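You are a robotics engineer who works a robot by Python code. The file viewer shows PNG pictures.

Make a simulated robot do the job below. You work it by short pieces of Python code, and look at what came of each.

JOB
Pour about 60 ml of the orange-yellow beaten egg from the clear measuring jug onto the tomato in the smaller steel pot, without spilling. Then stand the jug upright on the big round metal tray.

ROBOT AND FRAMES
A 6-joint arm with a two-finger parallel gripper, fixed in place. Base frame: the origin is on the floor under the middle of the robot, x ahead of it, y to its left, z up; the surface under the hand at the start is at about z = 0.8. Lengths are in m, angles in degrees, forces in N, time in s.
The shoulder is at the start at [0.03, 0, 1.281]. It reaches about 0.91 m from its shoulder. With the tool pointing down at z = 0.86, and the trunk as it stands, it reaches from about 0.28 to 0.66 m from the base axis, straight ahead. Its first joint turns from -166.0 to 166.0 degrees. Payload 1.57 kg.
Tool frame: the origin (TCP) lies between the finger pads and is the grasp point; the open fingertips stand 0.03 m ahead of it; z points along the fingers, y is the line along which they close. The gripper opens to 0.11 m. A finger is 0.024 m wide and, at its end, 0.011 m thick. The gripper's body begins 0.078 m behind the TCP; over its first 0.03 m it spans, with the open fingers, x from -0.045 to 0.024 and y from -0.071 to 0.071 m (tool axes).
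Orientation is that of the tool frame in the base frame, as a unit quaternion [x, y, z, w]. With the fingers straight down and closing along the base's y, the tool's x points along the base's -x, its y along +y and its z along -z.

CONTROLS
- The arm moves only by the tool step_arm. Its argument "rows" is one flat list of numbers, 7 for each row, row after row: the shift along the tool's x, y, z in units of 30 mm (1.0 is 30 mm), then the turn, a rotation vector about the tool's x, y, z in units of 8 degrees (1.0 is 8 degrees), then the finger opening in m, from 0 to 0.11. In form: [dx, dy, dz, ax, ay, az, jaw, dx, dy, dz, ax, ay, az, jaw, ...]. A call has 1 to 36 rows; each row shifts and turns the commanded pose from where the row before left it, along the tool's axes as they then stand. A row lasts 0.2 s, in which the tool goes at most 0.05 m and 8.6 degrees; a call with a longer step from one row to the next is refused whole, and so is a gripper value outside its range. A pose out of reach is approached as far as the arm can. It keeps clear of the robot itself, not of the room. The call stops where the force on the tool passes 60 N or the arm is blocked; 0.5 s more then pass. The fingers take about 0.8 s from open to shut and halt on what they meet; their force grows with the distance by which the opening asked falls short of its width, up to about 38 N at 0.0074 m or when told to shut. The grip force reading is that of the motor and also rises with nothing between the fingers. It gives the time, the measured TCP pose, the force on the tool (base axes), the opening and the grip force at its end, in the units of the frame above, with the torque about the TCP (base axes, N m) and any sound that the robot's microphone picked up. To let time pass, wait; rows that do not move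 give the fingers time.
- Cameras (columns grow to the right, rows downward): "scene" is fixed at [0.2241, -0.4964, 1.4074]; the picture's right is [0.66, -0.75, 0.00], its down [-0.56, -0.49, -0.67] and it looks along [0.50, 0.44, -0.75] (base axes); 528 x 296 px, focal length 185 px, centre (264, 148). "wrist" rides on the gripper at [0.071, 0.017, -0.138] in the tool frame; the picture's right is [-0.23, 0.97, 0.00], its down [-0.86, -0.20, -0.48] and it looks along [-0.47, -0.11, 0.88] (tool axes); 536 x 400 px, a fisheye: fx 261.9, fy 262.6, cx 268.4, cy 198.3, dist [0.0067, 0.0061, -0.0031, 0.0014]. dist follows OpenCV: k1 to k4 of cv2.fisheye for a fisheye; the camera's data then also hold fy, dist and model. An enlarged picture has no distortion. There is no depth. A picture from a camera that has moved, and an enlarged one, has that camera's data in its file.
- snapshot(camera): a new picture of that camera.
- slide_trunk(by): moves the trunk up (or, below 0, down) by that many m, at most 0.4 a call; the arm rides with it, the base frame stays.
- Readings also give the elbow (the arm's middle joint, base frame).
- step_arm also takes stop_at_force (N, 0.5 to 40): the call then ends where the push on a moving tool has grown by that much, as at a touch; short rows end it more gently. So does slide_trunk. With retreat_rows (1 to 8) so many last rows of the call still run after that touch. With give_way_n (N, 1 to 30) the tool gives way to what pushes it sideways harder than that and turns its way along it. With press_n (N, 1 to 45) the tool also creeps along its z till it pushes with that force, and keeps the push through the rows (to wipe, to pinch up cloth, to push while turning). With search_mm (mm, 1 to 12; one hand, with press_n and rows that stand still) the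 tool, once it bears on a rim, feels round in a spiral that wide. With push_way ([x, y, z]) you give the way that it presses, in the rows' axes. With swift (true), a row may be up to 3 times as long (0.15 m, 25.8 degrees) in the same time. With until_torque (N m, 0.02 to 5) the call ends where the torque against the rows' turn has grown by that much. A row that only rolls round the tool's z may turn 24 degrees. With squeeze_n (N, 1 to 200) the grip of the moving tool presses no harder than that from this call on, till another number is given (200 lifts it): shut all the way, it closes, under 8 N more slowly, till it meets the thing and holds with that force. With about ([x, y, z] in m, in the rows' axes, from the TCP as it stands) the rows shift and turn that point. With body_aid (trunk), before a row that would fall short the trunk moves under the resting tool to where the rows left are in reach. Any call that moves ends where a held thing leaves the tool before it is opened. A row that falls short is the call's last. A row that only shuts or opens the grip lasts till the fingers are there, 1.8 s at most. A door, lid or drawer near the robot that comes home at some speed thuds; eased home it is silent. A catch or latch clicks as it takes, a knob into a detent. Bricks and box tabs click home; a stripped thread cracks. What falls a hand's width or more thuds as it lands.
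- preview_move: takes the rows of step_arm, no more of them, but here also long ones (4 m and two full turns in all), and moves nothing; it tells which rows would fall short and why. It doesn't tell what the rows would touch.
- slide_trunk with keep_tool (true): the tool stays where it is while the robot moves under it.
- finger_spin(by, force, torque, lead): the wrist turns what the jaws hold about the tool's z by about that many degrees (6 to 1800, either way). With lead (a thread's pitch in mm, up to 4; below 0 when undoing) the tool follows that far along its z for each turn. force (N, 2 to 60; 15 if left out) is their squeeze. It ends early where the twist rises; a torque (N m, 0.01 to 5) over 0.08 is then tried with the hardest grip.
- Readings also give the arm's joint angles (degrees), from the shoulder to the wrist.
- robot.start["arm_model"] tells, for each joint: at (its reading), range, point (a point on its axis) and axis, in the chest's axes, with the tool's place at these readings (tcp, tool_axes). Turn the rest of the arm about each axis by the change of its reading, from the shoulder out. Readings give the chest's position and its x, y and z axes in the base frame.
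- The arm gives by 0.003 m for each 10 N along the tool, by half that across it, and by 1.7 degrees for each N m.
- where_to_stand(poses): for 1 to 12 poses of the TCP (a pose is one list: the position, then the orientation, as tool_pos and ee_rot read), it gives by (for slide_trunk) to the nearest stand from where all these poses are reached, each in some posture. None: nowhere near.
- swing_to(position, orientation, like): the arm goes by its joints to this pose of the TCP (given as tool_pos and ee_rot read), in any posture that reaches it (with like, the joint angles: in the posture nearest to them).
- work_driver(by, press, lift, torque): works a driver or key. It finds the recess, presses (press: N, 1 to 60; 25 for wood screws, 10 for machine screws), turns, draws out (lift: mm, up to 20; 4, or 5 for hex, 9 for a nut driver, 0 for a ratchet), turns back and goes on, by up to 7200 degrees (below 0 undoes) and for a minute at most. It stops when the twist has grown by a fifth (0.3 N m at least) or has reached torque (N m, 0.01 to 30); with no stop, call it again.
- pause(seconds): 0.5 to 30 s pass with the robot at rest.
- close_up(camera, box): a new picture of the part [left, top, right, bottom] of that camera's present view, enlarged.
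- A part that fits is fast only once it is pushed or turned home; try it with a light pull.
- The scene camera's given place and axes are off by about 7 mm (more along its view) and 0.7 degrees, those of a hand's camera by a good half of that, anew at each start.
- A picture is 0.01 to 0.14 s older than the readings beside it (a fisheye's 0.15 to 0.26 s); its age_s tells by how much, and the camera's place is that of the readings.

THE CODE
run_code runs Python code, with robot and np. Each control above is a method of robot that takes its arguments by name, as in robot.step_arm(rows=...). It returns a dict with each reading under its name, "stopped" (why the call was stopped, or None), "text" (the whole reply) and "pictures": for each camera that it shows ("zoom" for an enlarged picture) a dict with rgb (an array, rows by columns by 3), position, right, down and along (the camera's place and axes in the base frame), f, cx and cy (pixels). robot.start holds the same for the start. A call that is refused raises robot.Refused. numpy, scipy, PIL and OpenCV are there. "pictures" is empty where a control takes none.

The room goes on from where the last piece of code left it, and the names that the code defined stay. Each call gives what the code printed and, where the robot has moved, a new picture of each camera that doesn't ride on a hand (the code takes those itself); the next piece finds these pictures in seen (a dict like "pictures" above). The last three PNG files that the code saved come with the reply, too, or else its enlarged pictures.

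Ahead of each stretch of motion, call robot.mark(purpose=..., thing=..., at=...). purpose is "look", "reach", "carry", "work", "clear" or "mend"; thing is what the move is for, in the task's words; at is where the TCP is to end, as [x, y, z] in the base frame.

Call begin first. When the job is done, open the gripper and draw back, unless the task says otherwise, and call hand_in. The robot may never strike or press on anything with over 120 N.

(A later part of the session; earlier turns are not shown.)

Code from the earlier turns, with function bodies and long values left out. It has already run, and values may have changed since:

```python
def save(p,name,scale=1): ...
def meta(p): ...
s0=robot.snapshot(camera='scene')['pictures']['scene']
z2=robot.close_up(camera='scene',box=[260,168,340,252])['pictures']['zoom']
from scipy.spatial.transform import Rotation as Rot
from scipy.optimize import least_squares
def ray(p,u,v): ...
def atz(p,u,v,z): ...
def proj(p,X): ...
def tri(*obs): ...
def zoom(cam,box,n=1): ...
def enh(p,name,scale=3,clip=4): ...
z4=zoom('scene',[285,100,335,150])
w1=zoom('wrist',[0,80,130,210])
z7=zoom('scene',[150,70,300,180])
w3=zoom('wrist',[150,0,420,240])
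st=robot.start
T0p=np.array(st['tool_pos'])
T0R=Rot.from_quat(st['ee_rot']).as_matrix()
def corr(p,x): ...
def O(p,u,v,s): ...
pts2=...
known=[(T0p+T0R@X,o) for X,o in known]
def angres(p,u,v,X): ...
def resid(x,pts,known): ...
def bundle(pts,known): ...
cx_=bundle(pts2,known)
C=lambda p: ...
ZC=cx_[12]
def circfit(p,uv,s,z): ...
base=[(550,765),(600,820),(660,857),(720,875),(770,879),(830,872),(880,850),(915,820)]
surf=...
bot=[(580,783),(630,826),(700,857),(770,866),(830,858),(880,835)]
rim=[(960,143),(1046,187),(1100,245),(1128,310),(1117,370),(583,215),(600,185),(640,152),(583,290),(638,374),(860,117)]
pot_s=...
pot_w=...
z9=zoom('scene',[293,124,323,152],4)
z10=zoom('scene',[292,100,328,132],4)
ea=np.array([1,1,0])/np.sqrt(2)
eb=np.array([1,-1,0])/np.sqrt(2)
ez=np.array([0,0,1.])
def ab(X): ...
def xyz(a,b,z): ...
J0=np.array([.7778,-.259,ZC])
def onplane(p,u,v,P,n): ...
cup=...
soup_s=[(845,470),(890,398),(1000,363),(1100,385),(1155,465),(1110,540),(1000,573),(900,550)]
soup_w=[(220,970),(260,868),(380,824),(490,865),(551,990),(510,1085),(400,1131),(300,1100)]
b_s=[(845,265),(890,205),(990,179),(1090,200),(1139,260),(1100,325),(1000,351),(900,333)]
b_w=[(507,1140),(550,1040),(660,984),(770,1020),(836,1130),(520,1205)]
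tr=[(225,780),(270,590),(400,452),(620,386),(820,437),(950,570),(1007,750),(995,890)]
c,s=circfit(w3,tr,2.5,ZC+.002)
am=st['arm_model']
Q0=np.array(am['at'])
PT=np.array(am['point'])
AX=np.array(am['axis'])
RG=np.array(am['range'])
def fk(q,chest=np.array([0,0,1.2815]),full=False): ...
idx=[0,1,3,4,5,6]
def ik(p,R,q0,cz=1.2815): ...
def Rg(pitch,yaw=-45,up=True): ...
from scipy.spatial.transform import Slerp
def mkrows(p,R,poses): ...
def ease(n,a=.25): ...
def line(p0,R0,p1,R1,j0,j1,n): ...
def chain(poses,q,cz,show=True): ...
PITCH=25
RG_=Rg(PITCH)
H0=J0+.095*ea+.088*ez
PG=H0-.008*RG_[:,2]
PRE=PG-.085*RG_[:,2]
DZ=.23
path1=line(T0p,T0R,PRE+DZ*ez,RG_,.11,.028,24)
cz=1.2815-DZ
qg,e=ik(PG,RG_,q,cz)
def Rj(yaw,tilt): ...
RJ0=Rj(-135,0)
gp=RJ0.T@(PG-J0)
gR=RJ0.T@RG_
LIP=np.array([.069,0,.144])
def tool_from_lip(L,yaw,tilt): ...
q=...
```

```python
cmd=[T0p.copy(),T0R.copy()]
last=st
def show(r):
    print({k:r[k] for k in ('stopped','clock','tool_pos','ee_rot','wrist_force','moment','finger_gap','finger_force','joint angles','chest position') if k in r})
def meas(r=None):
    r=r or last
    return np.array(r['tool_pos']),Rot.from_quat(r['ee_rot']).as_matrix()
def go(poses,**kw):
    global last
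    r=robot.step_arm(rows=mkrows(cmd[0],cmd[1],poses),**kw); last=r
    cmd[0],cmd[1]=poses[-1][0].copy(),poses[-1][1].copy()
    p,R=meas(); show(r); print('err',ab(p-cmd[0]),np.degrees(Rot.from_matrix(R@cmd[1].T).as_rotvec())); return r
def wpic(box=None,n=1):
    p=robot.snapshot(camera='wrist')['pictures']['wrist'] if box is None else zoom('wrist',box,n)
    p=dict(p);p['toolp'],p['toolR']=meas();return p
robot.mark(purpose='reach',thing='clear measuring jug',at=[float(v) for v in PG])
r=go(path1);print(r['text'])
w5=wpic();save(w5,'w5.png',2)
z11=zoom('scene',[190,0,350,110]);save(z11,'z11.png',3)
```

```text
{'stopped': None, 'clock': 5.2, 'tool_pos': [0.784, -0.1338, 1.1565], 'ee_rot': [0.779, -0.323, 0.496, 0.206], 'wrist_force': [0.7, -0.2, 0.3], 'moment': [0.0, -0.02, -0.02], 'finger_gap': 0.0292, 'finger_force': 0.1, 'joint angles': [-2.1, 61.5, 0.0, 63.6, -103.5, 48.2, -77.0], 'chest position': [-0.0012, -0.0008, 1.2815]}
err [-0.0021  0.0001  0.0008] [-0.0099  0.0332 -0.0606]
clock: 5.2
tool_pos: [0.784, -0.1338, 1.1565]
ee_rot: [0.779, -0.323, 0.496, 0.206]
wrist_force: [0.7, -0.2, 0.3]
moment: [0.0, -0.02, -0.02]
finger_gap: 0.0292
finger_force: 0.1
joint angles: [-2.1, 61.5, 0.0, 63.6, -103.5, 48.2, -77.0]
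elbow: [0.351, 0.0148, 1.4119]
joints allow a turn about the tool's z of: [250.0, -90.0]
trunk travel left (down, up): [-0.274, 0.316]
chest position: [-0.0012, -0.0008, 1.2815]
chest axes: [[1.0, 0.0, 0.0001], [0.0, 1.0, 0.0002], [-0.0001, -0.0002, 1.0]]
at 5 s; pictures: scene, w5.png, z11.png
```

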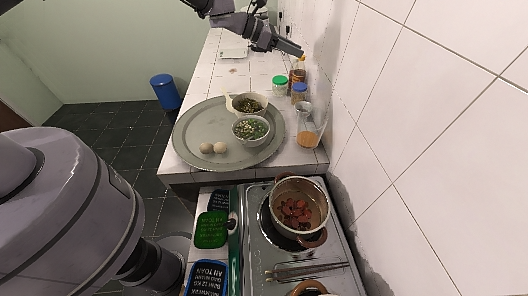

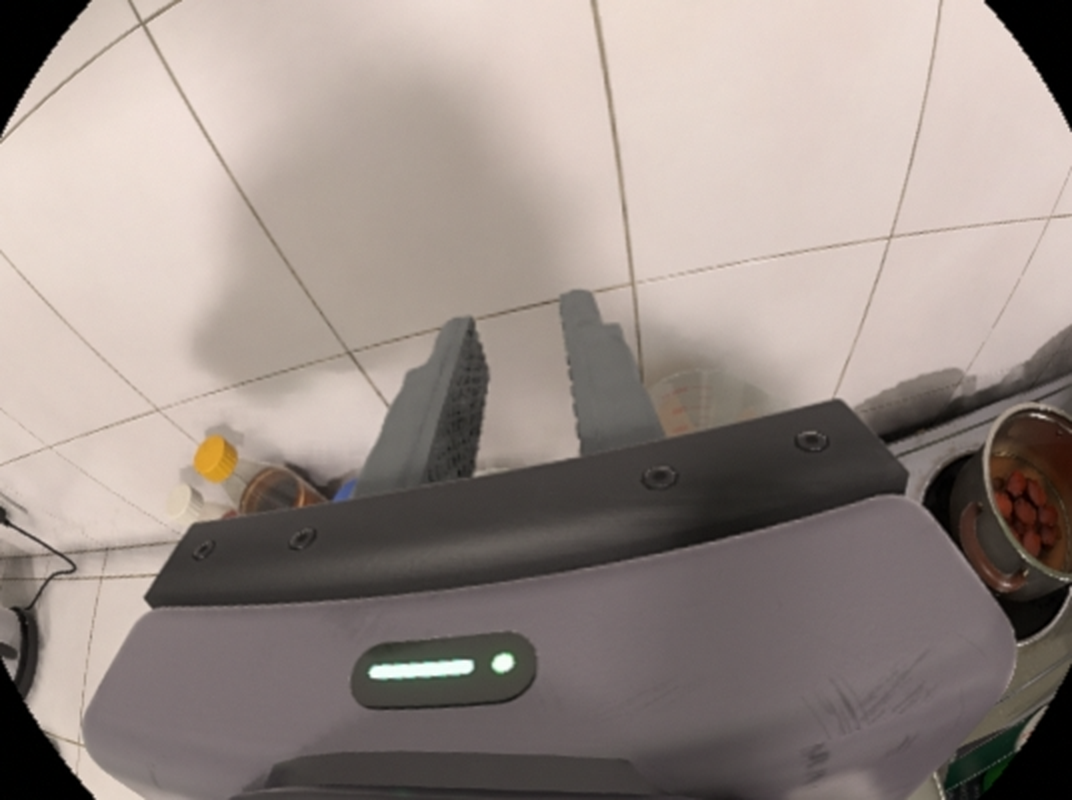

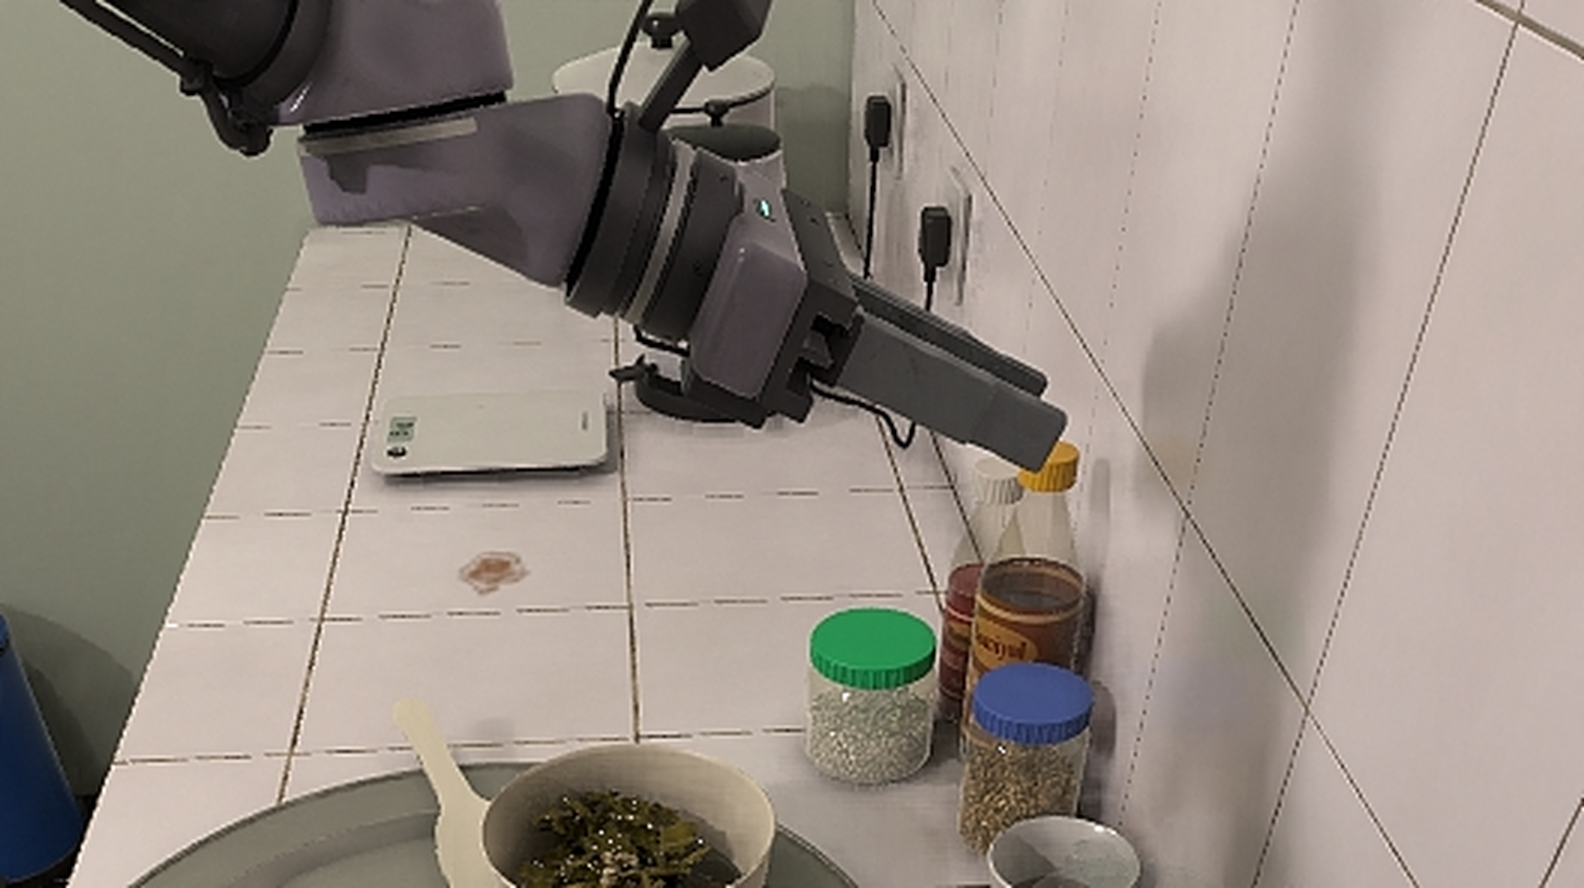

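```python
rad=[]
for uv in [(435,640),(405,570),(340,500),(270,435),(420,710)]:
    o,d=ray(C(s0),uv[0]/3,uv[1]/3);t=-(o[:2]@d[:2])/(d[:2]@d[:2]);X=o+t*d;rad.append(np.linalg.norm(X[:2]));print(uv,X,rad[-1])
w5z=wpic([440,180,536,320])
if max(rad)<.22:
    r=robot.slide_trunk(by=-DZ);last=r;cmd[0]=cmd[0]-DZ*ez;show(r);print(ab(meas()[0]-cmd[0]))
    w6=wpic();save(w6,'w6.png',2)
    w7=wpic([200,70,420,270],4);enh(w7,'w7.png',2.5,3)
```

```text
(435, 640) [0.1352 0.0231 0.7324] 0.1371116526111719
(405, 570) [0.1683 0.0181 0.8685] 0.16923900582918247
(340, 500) [0.1742 0.0168 0.9922] 0.1749780309489525
(270, 435) [0.1737 0.0169 1.0806] 0.17448308619959285
(420, 710) [0.066  0.0203 0.6376] 0.06900059864787574
{'stopped': None, 'clock': 8.4, 'tool_pos': [0.7854, -0.1323, 0.928], 'ee_rot': [0.779, -0.322, 0.497, 0.205], 'wrist_force': [-0.6, -0.3, -0.3], 'moment': [0.0, -0.01, 0.03], 'finger_gap': 0.0292, 'finger_force': 0.1, 'joint angles': [-2.1, 61.5, 0.0, 63.7, -103.5, 48.2, -77.0], 'chest position': [-0.0007, -0.0011, 1.0521]}
[-0.      0.0001  0.0023]
at 8 s; pictures: scene, w6.png, w7.png
```

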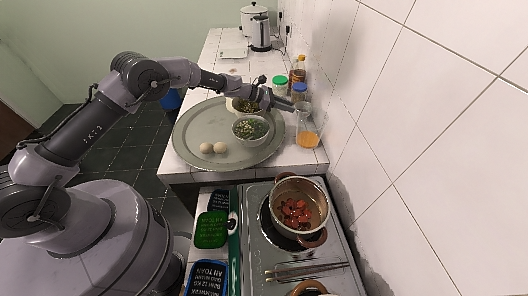

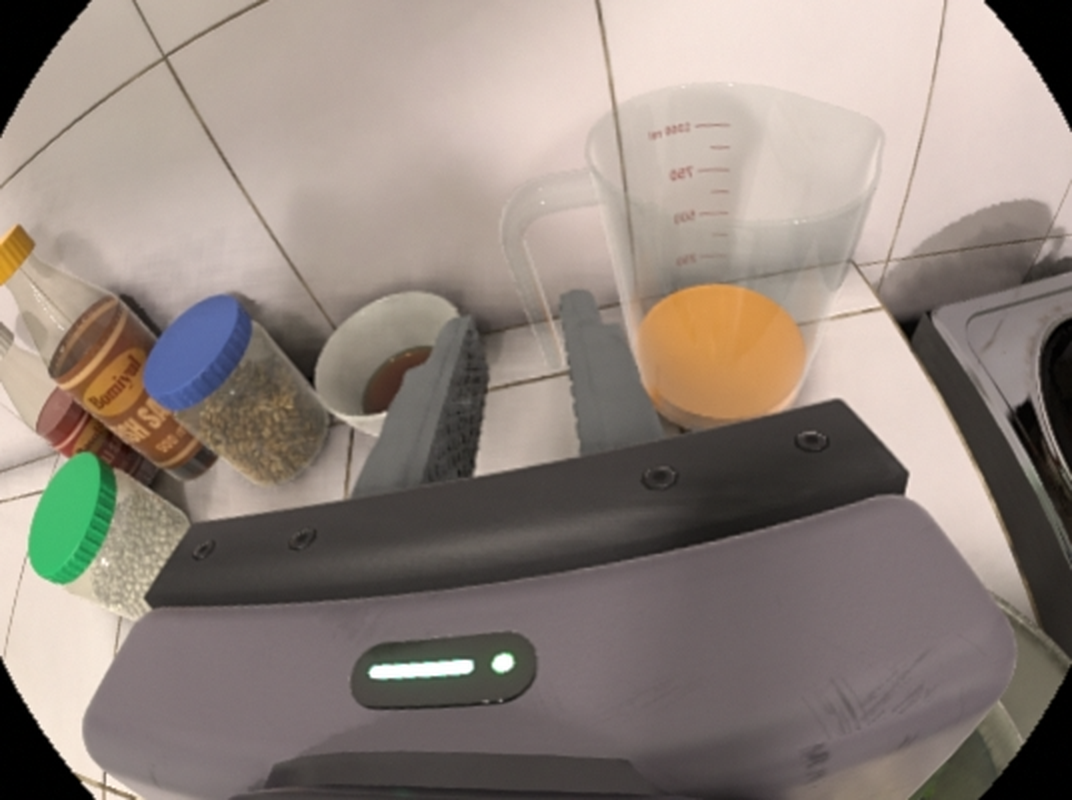

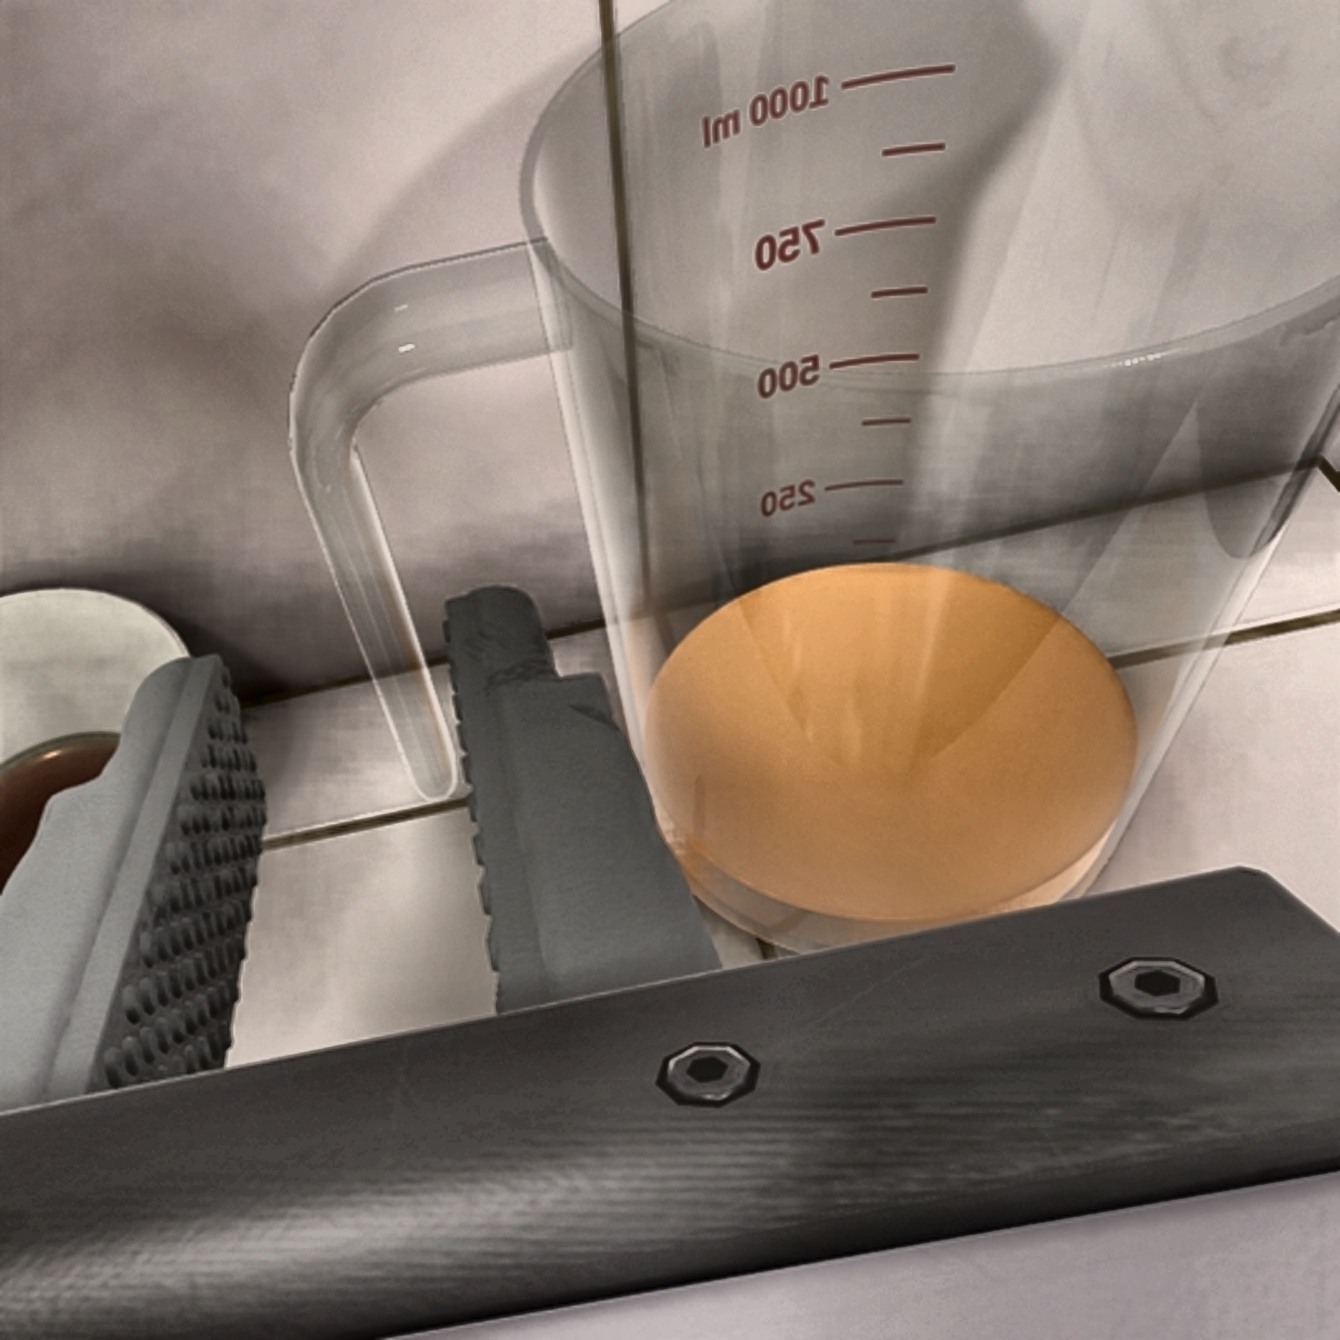

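```python
w8=wpic([285,25,465,205],4);enh(w8,'w8.png',2.5,3)
z12=zoom('scene',[270,95,330,145],2);save(z12,'z12.png',3)
for uv in [(330,560),(390,560),(365,660),(422,660),(400,750),(448,750),(435,801),(290,430),(357,440),(535,242),(555,350)]:
    print(uv,[ab(onplane(C(w7),uv[0]/2.5,uv[1]/2.5,J0+o*eb,eb)-J0) for o in (-.011,0,.011)])
surf_w=[(646,735),(680,648),(770,583),(890,563),(1000,584),(1100,655),(1138,745),(1100,837),(1000,902),(880,920),(770,897),(690,838)]
for z in (.014,.017,.02): print(z,circfit(w7,surf_w,2.5,ZC+z),circfit(z4,surf,3,ZC+z))
```

```text
(330, 560) [array([ 0.0971, -0.011 ,  0.1073]), array([0.0985, 0.    , 0.0981]), array([0.1   , 0.011 , 0.0889])]
(390, 560) [array([ 0.0877, -0.011 ,  0.1045]), array([ 0.0886, -0.    ,  0.0951]), array([0.0895, 0.011 , 0.0858])]
(365, 660) [array([ 0.0966, -0.011 ,  0.084 ]), array([ 0.098 , -0.    ,  0.0733]), array([0.0995, 0.011 , 0.0626])]
(422, 660) [array([ 0.0869, -0.011 ,  0.0809]), array([ 0.0878, -0.    ,  0.07  ]), array([0.0886, 0.011 , 0.0592])]
(400, 750) [array([ 0.0954, -0.011 ,  0.059 ]), array([0.0968, 0.    , 0.0467]), array([0.0982, 0.011 , 0.0344])]
(448, 750) [array([ 0.0866, -0.011 ,  0.0562]), array([ 0.0874, -0.    ,  0.0436]), array([0.0882, 0.011 , 0.0311])]
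(435, 801) [array([ 0.0917, -0.011 ,  0.042 ]), array([ 0.0929, -0.    ,  0.0285]), array([0.094 , 0.011 , 0.0151])]
(290, 430) [array([ 0.0968, -0.011 ,  0.1323]), array([ 0.0983, -0.    ,  0.1248]), array([0.0998, 0.011 , 0.1173])]
(357, 440) [array([ 0.0878, -0.011 ,  0.128 ]), array([0.0887, 0.    , 0.1202]), array([0.0895, 0.011 , 0.1124])]
(535, 242) [array([ 0.0583, -0.011 ,  0.1511]), array([ 0.0573, -0.    ,  0.1448]), array([0.0562, 0.011 , 0.1385])]
(555, 350) [array([ 0.0575, -0.011 ,  0.1347]), array([ 0.0564, -0.    ,  0.1274]), array([0.0552, 0.011 , 0.12  ])]
0.014 (array([ 0.7805, -0.2666,  0.0498]), np.float64(0.0003877518565201253)) (array([ 0.7808, -0.2581,  0.049 ]), np.float64(0.0005729330415402807))
0.017 (array([ 0.7795, -0.2642,  0.0491]), np.float64(0.00038275759285993276)) (array([ 0.7779, -0.2593,  0.0488]), np.float64(0.000570018134634723))
0.02 (array([ 0.7786, -0.2618,  0.0485]), np.float64(0.00037776332919974915)) (array([ 0.7751, -0.2605,  0.0485]), np.float64(0.0005671032277291821))
at 8 s; pictures: w8.png, z12.png
```

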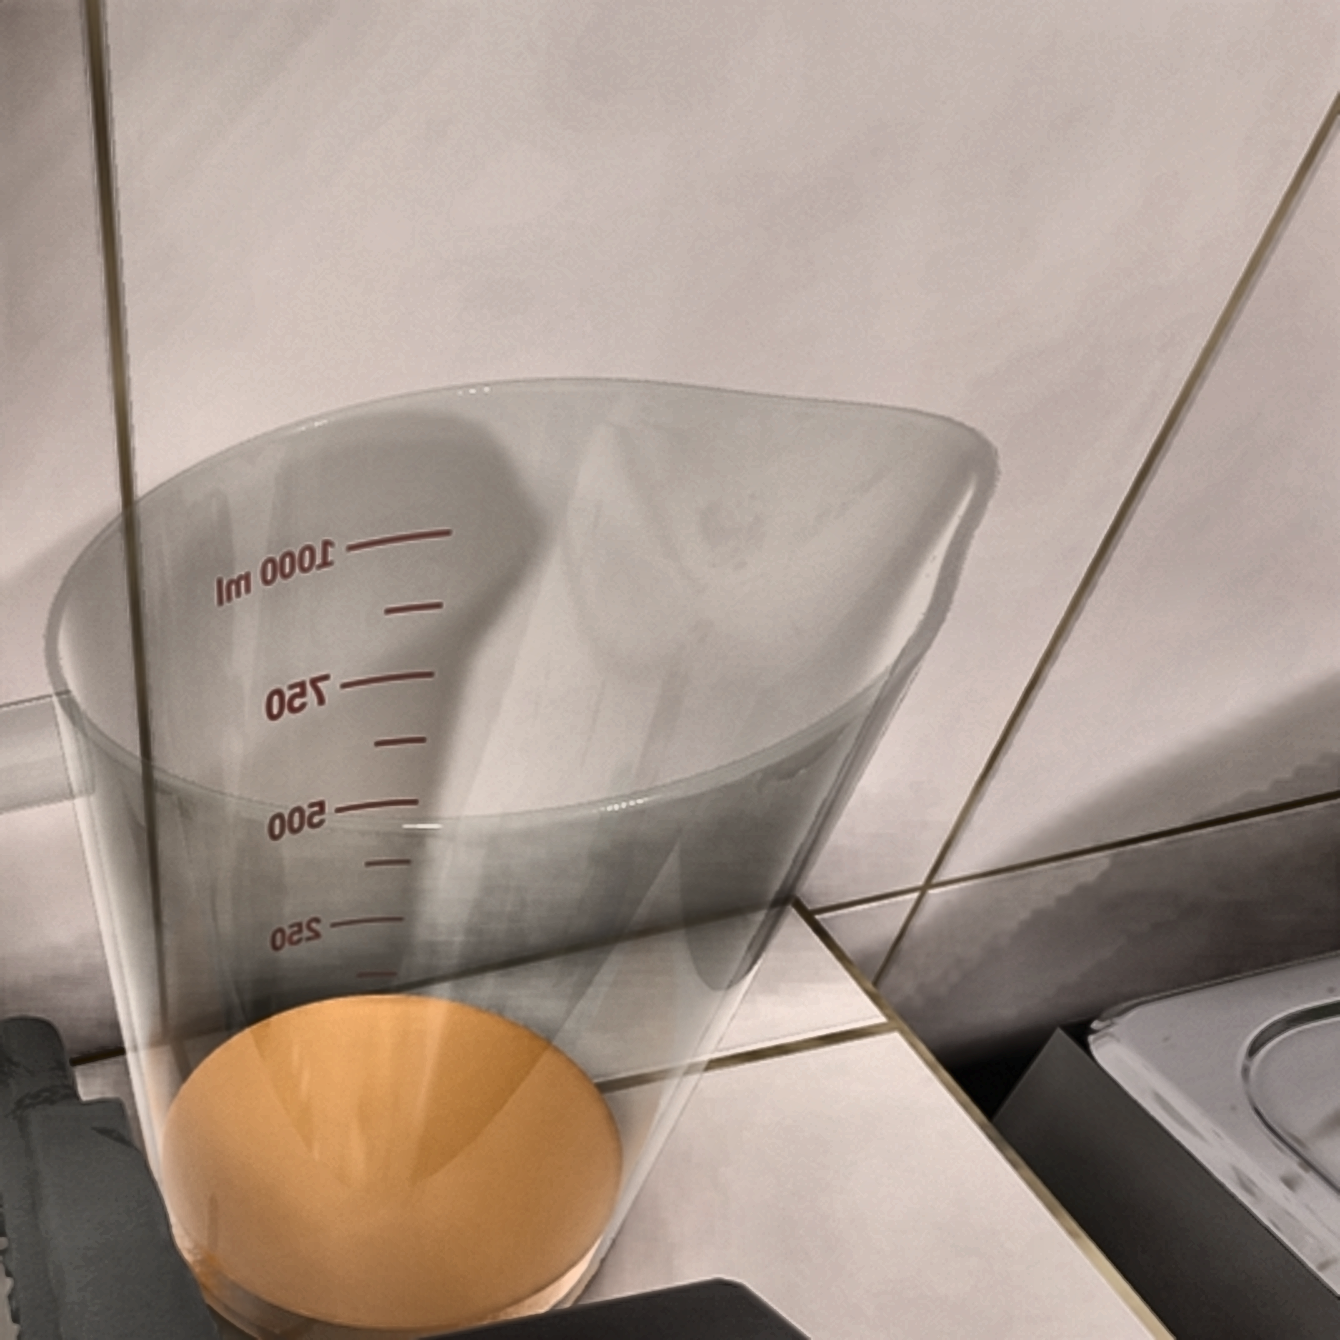

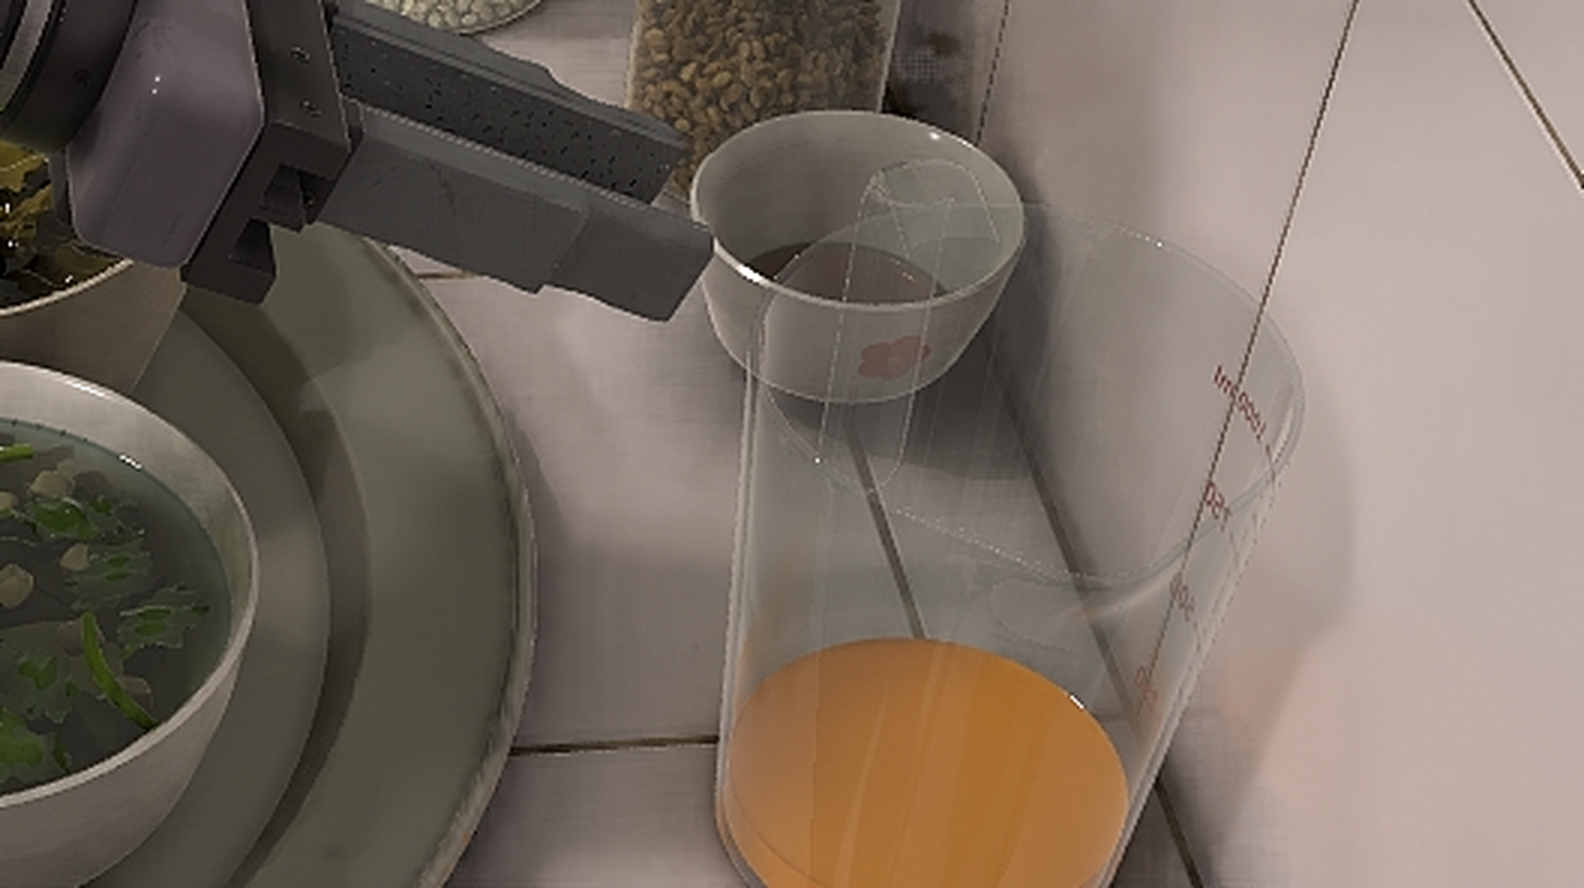

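```python
pts3=[(k,list(o)) for k,o in pts2]
pts3[0][1].append(O(w8,796,898,2.5));pts3[1][1].append(O(w8,901,1025,2.5));pts3[12][1].append(O(w8,926,886,2.5))
p6,R6=w7['toolp'],w7['toolR'];g=.0146
known3=known+[(p6+R6@np.array([.012,g,.03]),[O(w7,445,600,2.5),O(z12,702,222,3)]),
 (p6+R6@np.array([.012,-g,.03]),[O(w7,221,655,2.5),O(z12,686,150,3)]),
 (p6+R6@np.array([-.012,g+.011,.03]),[O(z12,667,324,3)]),
 (w5['toolp']+w5['toolR']@np.array([-.012,g+.011,.03]),[O(z11,1039,473,3)]),
 (w5['toolp']+w5['toolR']@np.array([.012,-g,.03]),[O(z11,1049,384,3)])]
cx_=bundle(pts3,known3);ZC=cx_[12]
print('wall',ab(cx_[13:16]))
rim_w=[(45,640),(70,555),(150,485),(300,420),(470,385),(75,720),(180,787),(420,832),(620,812),(780,755)]
for z in (.014,.017,.02): print(z,circfit(w7,surf_w,2.5,ZC+z)[0],circfit(z4,surf,3,ZC+z)[0])
for z in (.14,.143,.146): print(z,circfit(w8,rim_w,2.5,ZC+z)[0],circfit(z4,rim,3,ZC+z)[0])
print(circfit(z4,base,3,ZC+.0005),circfit(z4,bot,3,ZC+.003))
for z in (.89,.9): print('pot',z,circfit(z2,pot_s,3,z)[0],circfit(w1,pot_w,2,z)[0])
J0=np.r_[circfit(w8,rim_w,2.5,ZC+.144)[0][:2],ZC];print(J0,ab(J0))
print('rim outline')
for uv in [(600,377),(700,386),(800,397),(900,406),(950,419),(985,441),(1000,465),(990,505),(965,550),(950,610),(915,660),(860,706)]:
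    X=ab(atz(C(w8),uv[0]/2.5,uv[1]/2.5,ZC+.144)-J0);print(X,np.hypot(*X[:2]).round(4),np.degrees(np.arctan2(X[1],-X[0])).round(1))
def oncone(p,u,v,J,r0,k,far=True):
    o,d=ray(p,u,v);o=o-J
    A=d[0]**2+d[1]**2-(k*d[2])**2;B=2*(o[0]*d[0]+o[1]*d[1]-(r0+k*o[2])*k*d[2]);Cc=o[0]**2+o[1]**2-(r0+k*o[2])**2
    t=(-B+(1 if far else -1)*np.sqrt(B*B-4*A*Cc))/2/A;return o+t*d
marks=[(893,541),(903,482),(910,420),(918,356),(927,290),(935,220),(945,146),(954,68)]
print(np.array([ab(oncone(C(w7),u/2.5,v/2.5,J0,.0500,.068)) for u,v in marks]), oncone(C(w7),890/2.5,563/2.5,J0,.0478,.068))
for uv in [(330,560),(390,560),(365,660),(422,660),(400,750),(448,750)]:
    print(uv,[ab(onplane(C(w7),uv[0]/2.5,uv[1]/2.5,J0+o*eb,eb)) for o in (-.009,.009)])
print('handle end',ab(tri((C(w7),435/2.5,796/2.5),(C(z10),625/3,630/3))[0]))
for uv in [(612,230),(755,230),(585,400),(720,400),(560,560),(690,570)]: print(ab(onplane(C(z10),uv[0]/3,uv[1]/3,xyz(.46,0,0),ea)))
```

```text
cost 20.26526920432552 n 209 max 1.8108031276861276
[-0.0043  0.0049 -0.0064] [ 0.0887  0.4043 -0.555 ] [-0.0054  0.0027  0.0028] [-0.2088 -0.145   0.1886] 0.7980131030621668
[0.0018 0.0016 0.0017 0.0019 0.0019 0.0027 0.0008 0.0007 0.001  0.0022
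 0.0024 0.0025 0.0009]
wall [0.2372 0.8007 0.7981]
0.014 [ 0.7794 -0.2647  0.0497] [ 0.7825 -0.2594  0.0493]
0.017 [ 0.7785 -0.2623  0.049 ] [ 0.7796 -0.2606  0.049 ]
0.02 [ 0.7775 -0.26    0.0484] [ 0.7767 -0.2618  0.0488]
0.14 [ 0.7832 -0.2732  0.0641] [ 0.7851 -0.2577  0.0606]
0.143 [ 0.781  -0.2678  0.0623] [ 0.7814 -0.2593  0.0602]
0.146 [ 0.7788 -0.2624  0.0605] [ 0.7778 -0.2608  0.0598]
(array([ 0.7791, -0.2603,  0.0499]), np.float64(0.00030259433803093505)) (array([ 0.778 , -0.2611,  0.0466]), np.float64(0.00011246636732978005))
pot 0.89 [ 0.4681 -0.4099  0.0886] [ 0.4673 -0.4151  0.0897]
pot 0.9 [ 0.4632 -0.4115  0.0869] [ 0.4675 -0.4035  0.0875]
[ 0.7802 -0.266   0.798 ] [0.3636 0.7398 0.798 ]
rim outline
[-0.0403  0.0467  0.144 ] 0.0617 49.2
[-0.0509  0.0345  0.144 ] 0.0615 34.1
[-0.0603  0.0227  0.144 ] 0.0644 20.6
[-0.0693  0.0123  0.144 ] 0.0704 10.1
[-0.0723  0.0051  0.144 ] 0.0725 4.1
[-0.0724 -0.003   0.144 ] 0.0725 -2.4
[-0.0704 -0.0099  0.144 ] 0.0711 -8.0
[-0.064  -0.0188  0.144 ] 0.0667 -16.4
[-0.056  -0.0275  0.144 ] 0.0624 -26.1
[-0.0476 -0.0393  0.144 ] 0.0617 -39.5
[-0.039  -0.0474  0.144 ] 0.0614 -50.6
[-0.0294 -0.0535  0.144 ] 0.0611 -61.2
[[-0.0182  0.0479  0.0183]
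 [-0.0192  0.0487  0.0347]
 [-0.0195  0.0498  0.0505]
 [-0.0199  0.0507  0.0656]
 [-0.0204  0.0515  0.08  ]
 [-0.0207  0.0525  0.094 ]
 [-0.0212  0.0533  0.1076]
 [-0.0214  0.0541  0.1209]] [ 0.0201 -0.0444  0.0137]
(330, 560) [array([0.4655, 0.7308, 0.897 ]), array([0.468 , 0.7488, 0.8819])]
(390, 560) [array([0.4557, 0.7308, 0.894 ]), array([0.4571, 0.7488, 0.8786])]
(365, 660) [array([0.4651, 0.7308, 0.8722]), array([0.4675, 0.7488, 0.8546])]
(422, 660) [array([0.4549, 0.7308, 0.869 ]), array([0.4563, 0.7488, 0.851 ])]
(400, 750) [array([0.4639, 0.7308, 0.8457]), array([0.4662, 0.7488, 0.8254])]
(448, 750) [array([0.4546, 0.7308, 0.8426]), array([0.456 , 0.7488, 0.8219])]
handle end [0.4608 0.7367 0.8246]
[0.46   0.7222 0.9103]
[0.46   0.7454 0.9089]
[0.46   0.723  0.8767]
[0.46   0.7456 0.8752]
[0.46   0.7239 0.8431]
[0.46   0.7466 0.8394]
at 8 s; pictures: none, as the robot has not moved
```

```python
J0=np.array([.7785,-.2615,ZC])
H0=xyz(.4605,.7345,.888);PG=H0-.008*RG_[:,2]
robot.mark(purpose='reach',thing='clear measuring jug',at=[float(v) for v in PG])
ps=line(cmd[0],cmd[1],PG,RG_,.028,.028,8)
r=go(ps)
w9=wpic([200,40,460,270],2);enh(w9,'w9.png',2,2)
f=np.array(r['wrist_force']);e=meas()[0]-PG
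if np.linalg.norm(f)<2.5 and np.linalg.norm(e)<.004 and not r['stopped']:
    r=go([(PG,RG_,0.)]*2)
    w10=wpic([200,40,460,270],2);enh(w10,'w10.png',2,2)
    w11=wpic();save(w11,'w11.png',2)
```

```text
{'stopped': None, 'clock': 10.4, 'tool_pos': [0.8399, -0.1905, 0.8936], 'ee_rot': [0.781, -0.322, 0.495, 0.204], 'wrist_force': [0.8, 0.5, 0.4], 'moment': [0.0, -0.01, -0.02], 'finger_gap': 0.0292, 'finger_force': 0.1, 'joint angles': [3.1, 80.6, 0.0, 29.5, -86.2, 45.0, -100.4], 'chest position': [-0.0006, -0.0011, 1.052]}
err [-0.0013  0.0014  0.0022] [0.1958 0.1858 0.1929]
{'stopped': None, 'clock': 11.3, 'tool_pos': [0.8383, -0.1903, 0.8949], 'ee_rot': [0.781, -0.318, 0.494, 0.212], 'wrist_force': [0.0, -0.4, 2.1], 'moment': [-0.45, 0.36, -0.01], 'finger_gap': 0.009, 'finger_force': 37.8, 'joint angles': [3.0, 80.7, 0.0, 29.3, -86.5, 45.7, -101.6], 'chest position': [-0.0009, -0.001, 1.052]}
err [-0.0023  0.0001  0.0035] [-0.709   0.6652  0.0714]
at 11 s; pictures: scene, w9.png, w10.png, w11.png
```

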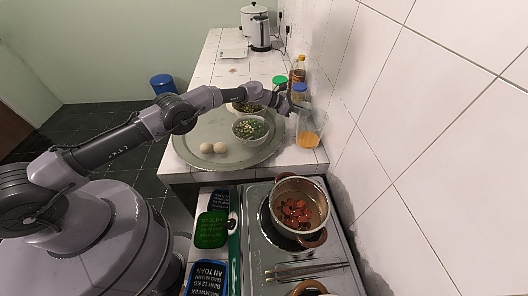

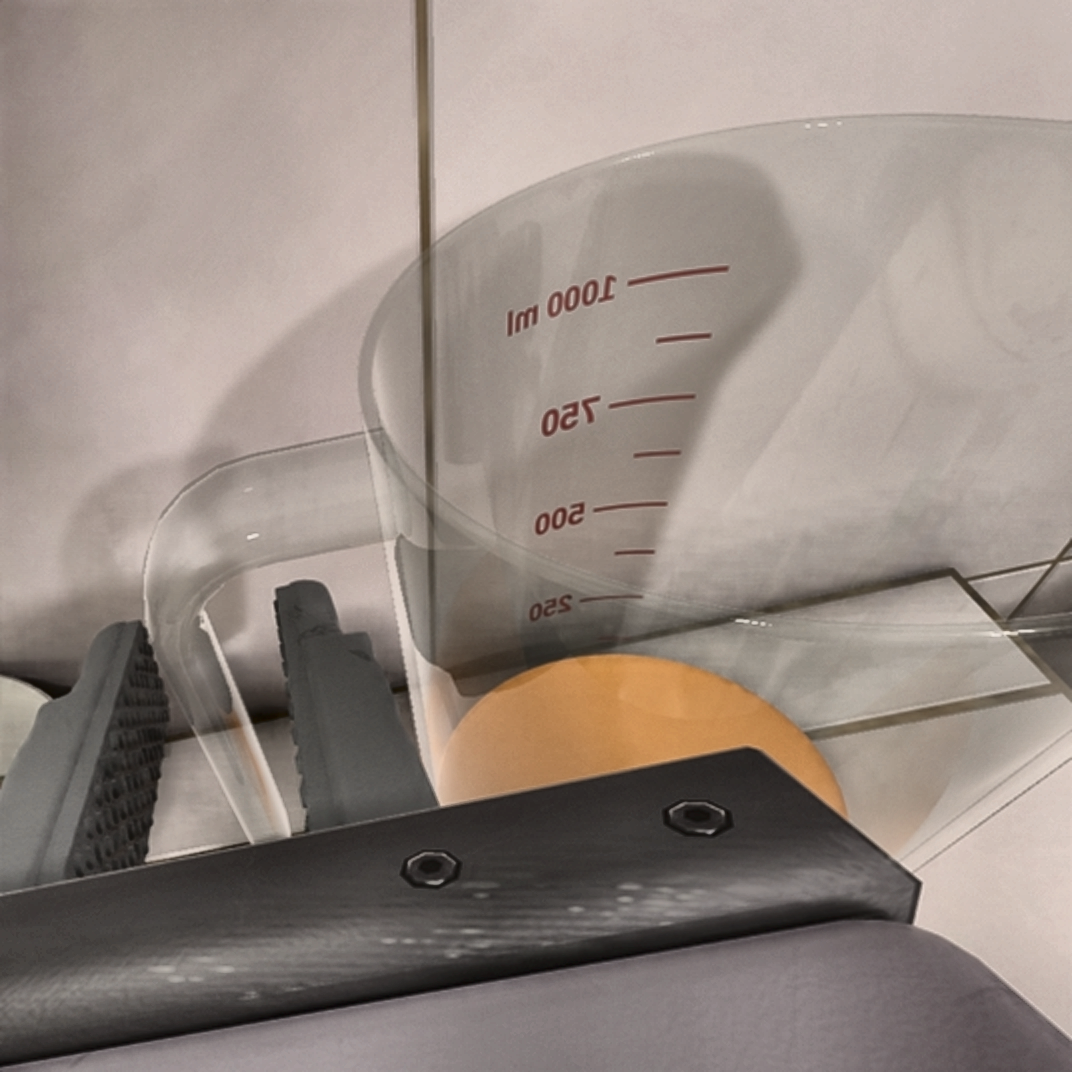

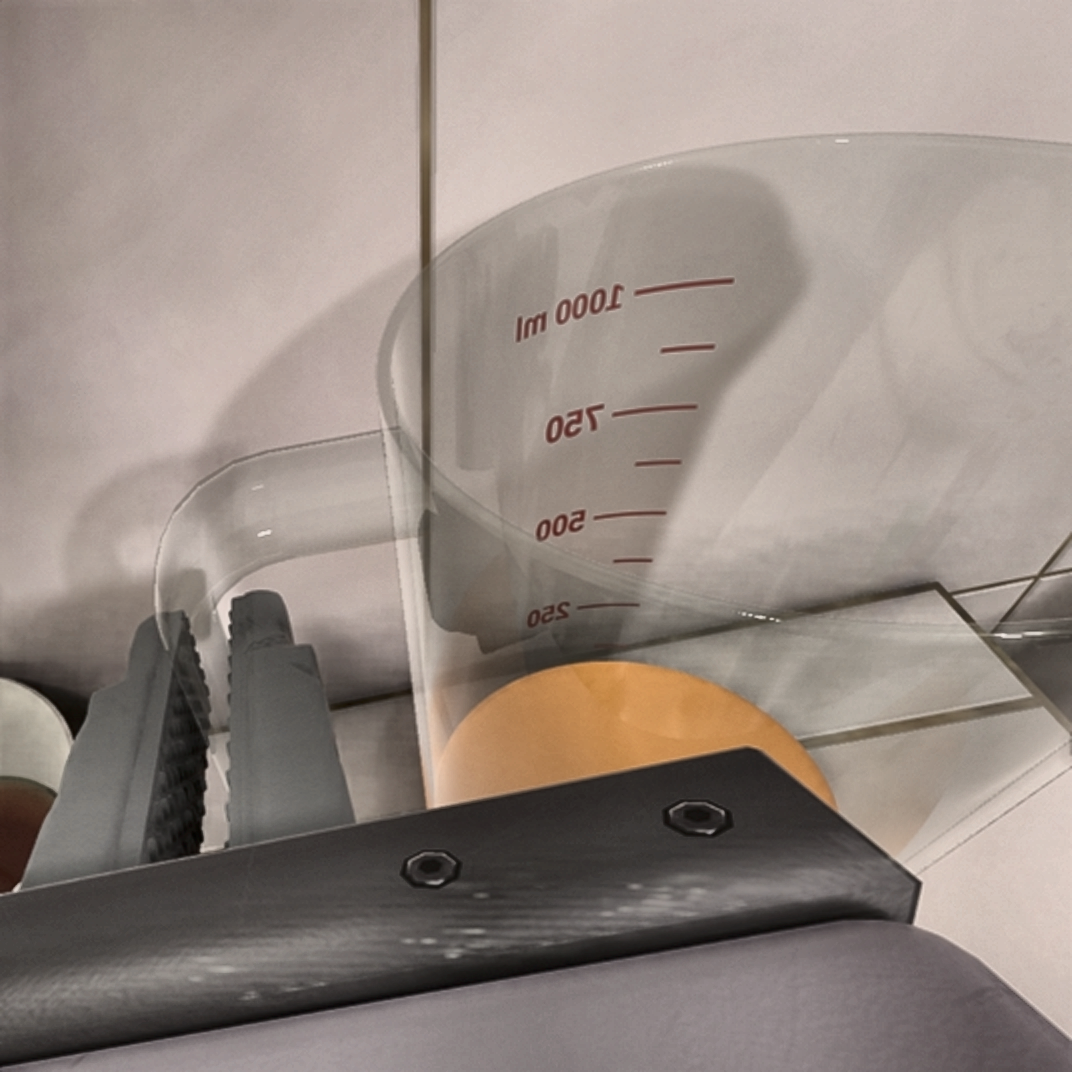

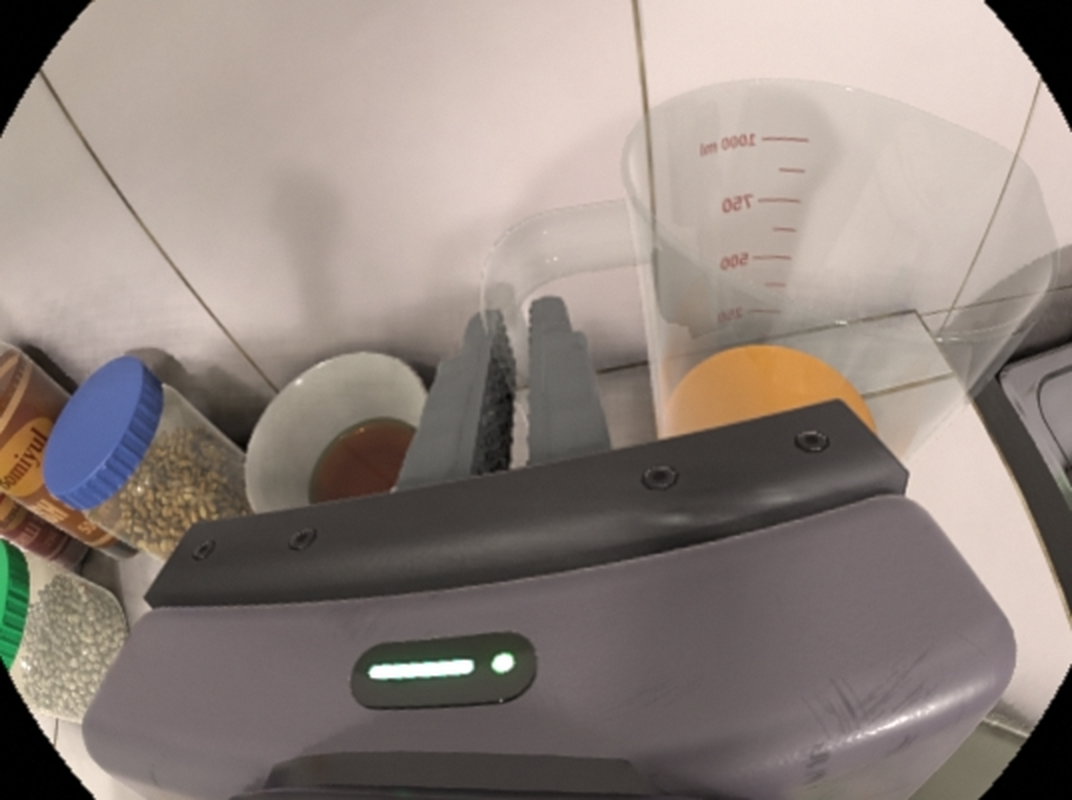

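```python
P1=PG+.11*ez-.04*eb-.03*ea
R1=Rot.from_rotvec(-np.radians(3.5)*eb).as_matrix()@RG_
robot.mark(purpose='carry',thing='clear measuring jug',at=[float(v) for v in P1])
sl=Slerp([0,1],Rot.from_matrix([RG_,R1]))
ps=[(PG+.11*ez*s-.04*eb*s-.03*ea*s*s,sl(min(1,2*s)).as_matrix(),0.) for s in ease(9,.35)]
r=go(ps)
w12=wpic();save(w12,'w12.png',2)
w13=wpic([290,20,536,240],3);enh(w13,'w13.png',2.5,3)
z13=zoom('scene',[275,75,345,140],2);enh(z13,'z13.png',3,2)
```

```text
{'stopped': None, 'clock': 13.5, 'tool_pos': [0.7913, -0.1812, 1.0044], 'ee_rot': [0.784, -0.31, 0.486, 0.227], 'wrist_force': [-0.4, 0.3, -2.0], 'moment': [0.18, -0.12, 0.0], 'finger_gap': 0.0092, 'finger_force': 37.9, 'joint angles': [2.0, 56.9, 0.0, 58.2, -92.4, 46.8, -95.8], 'chest position': [-0.0006, -0.0011, 1.052]}
err [0.0009 0.0004 0.003 ] [ 0.333  -0.1826 -0.1485]
at 14 s; pictures: scene, w12.png, w13.png, z13.png
```

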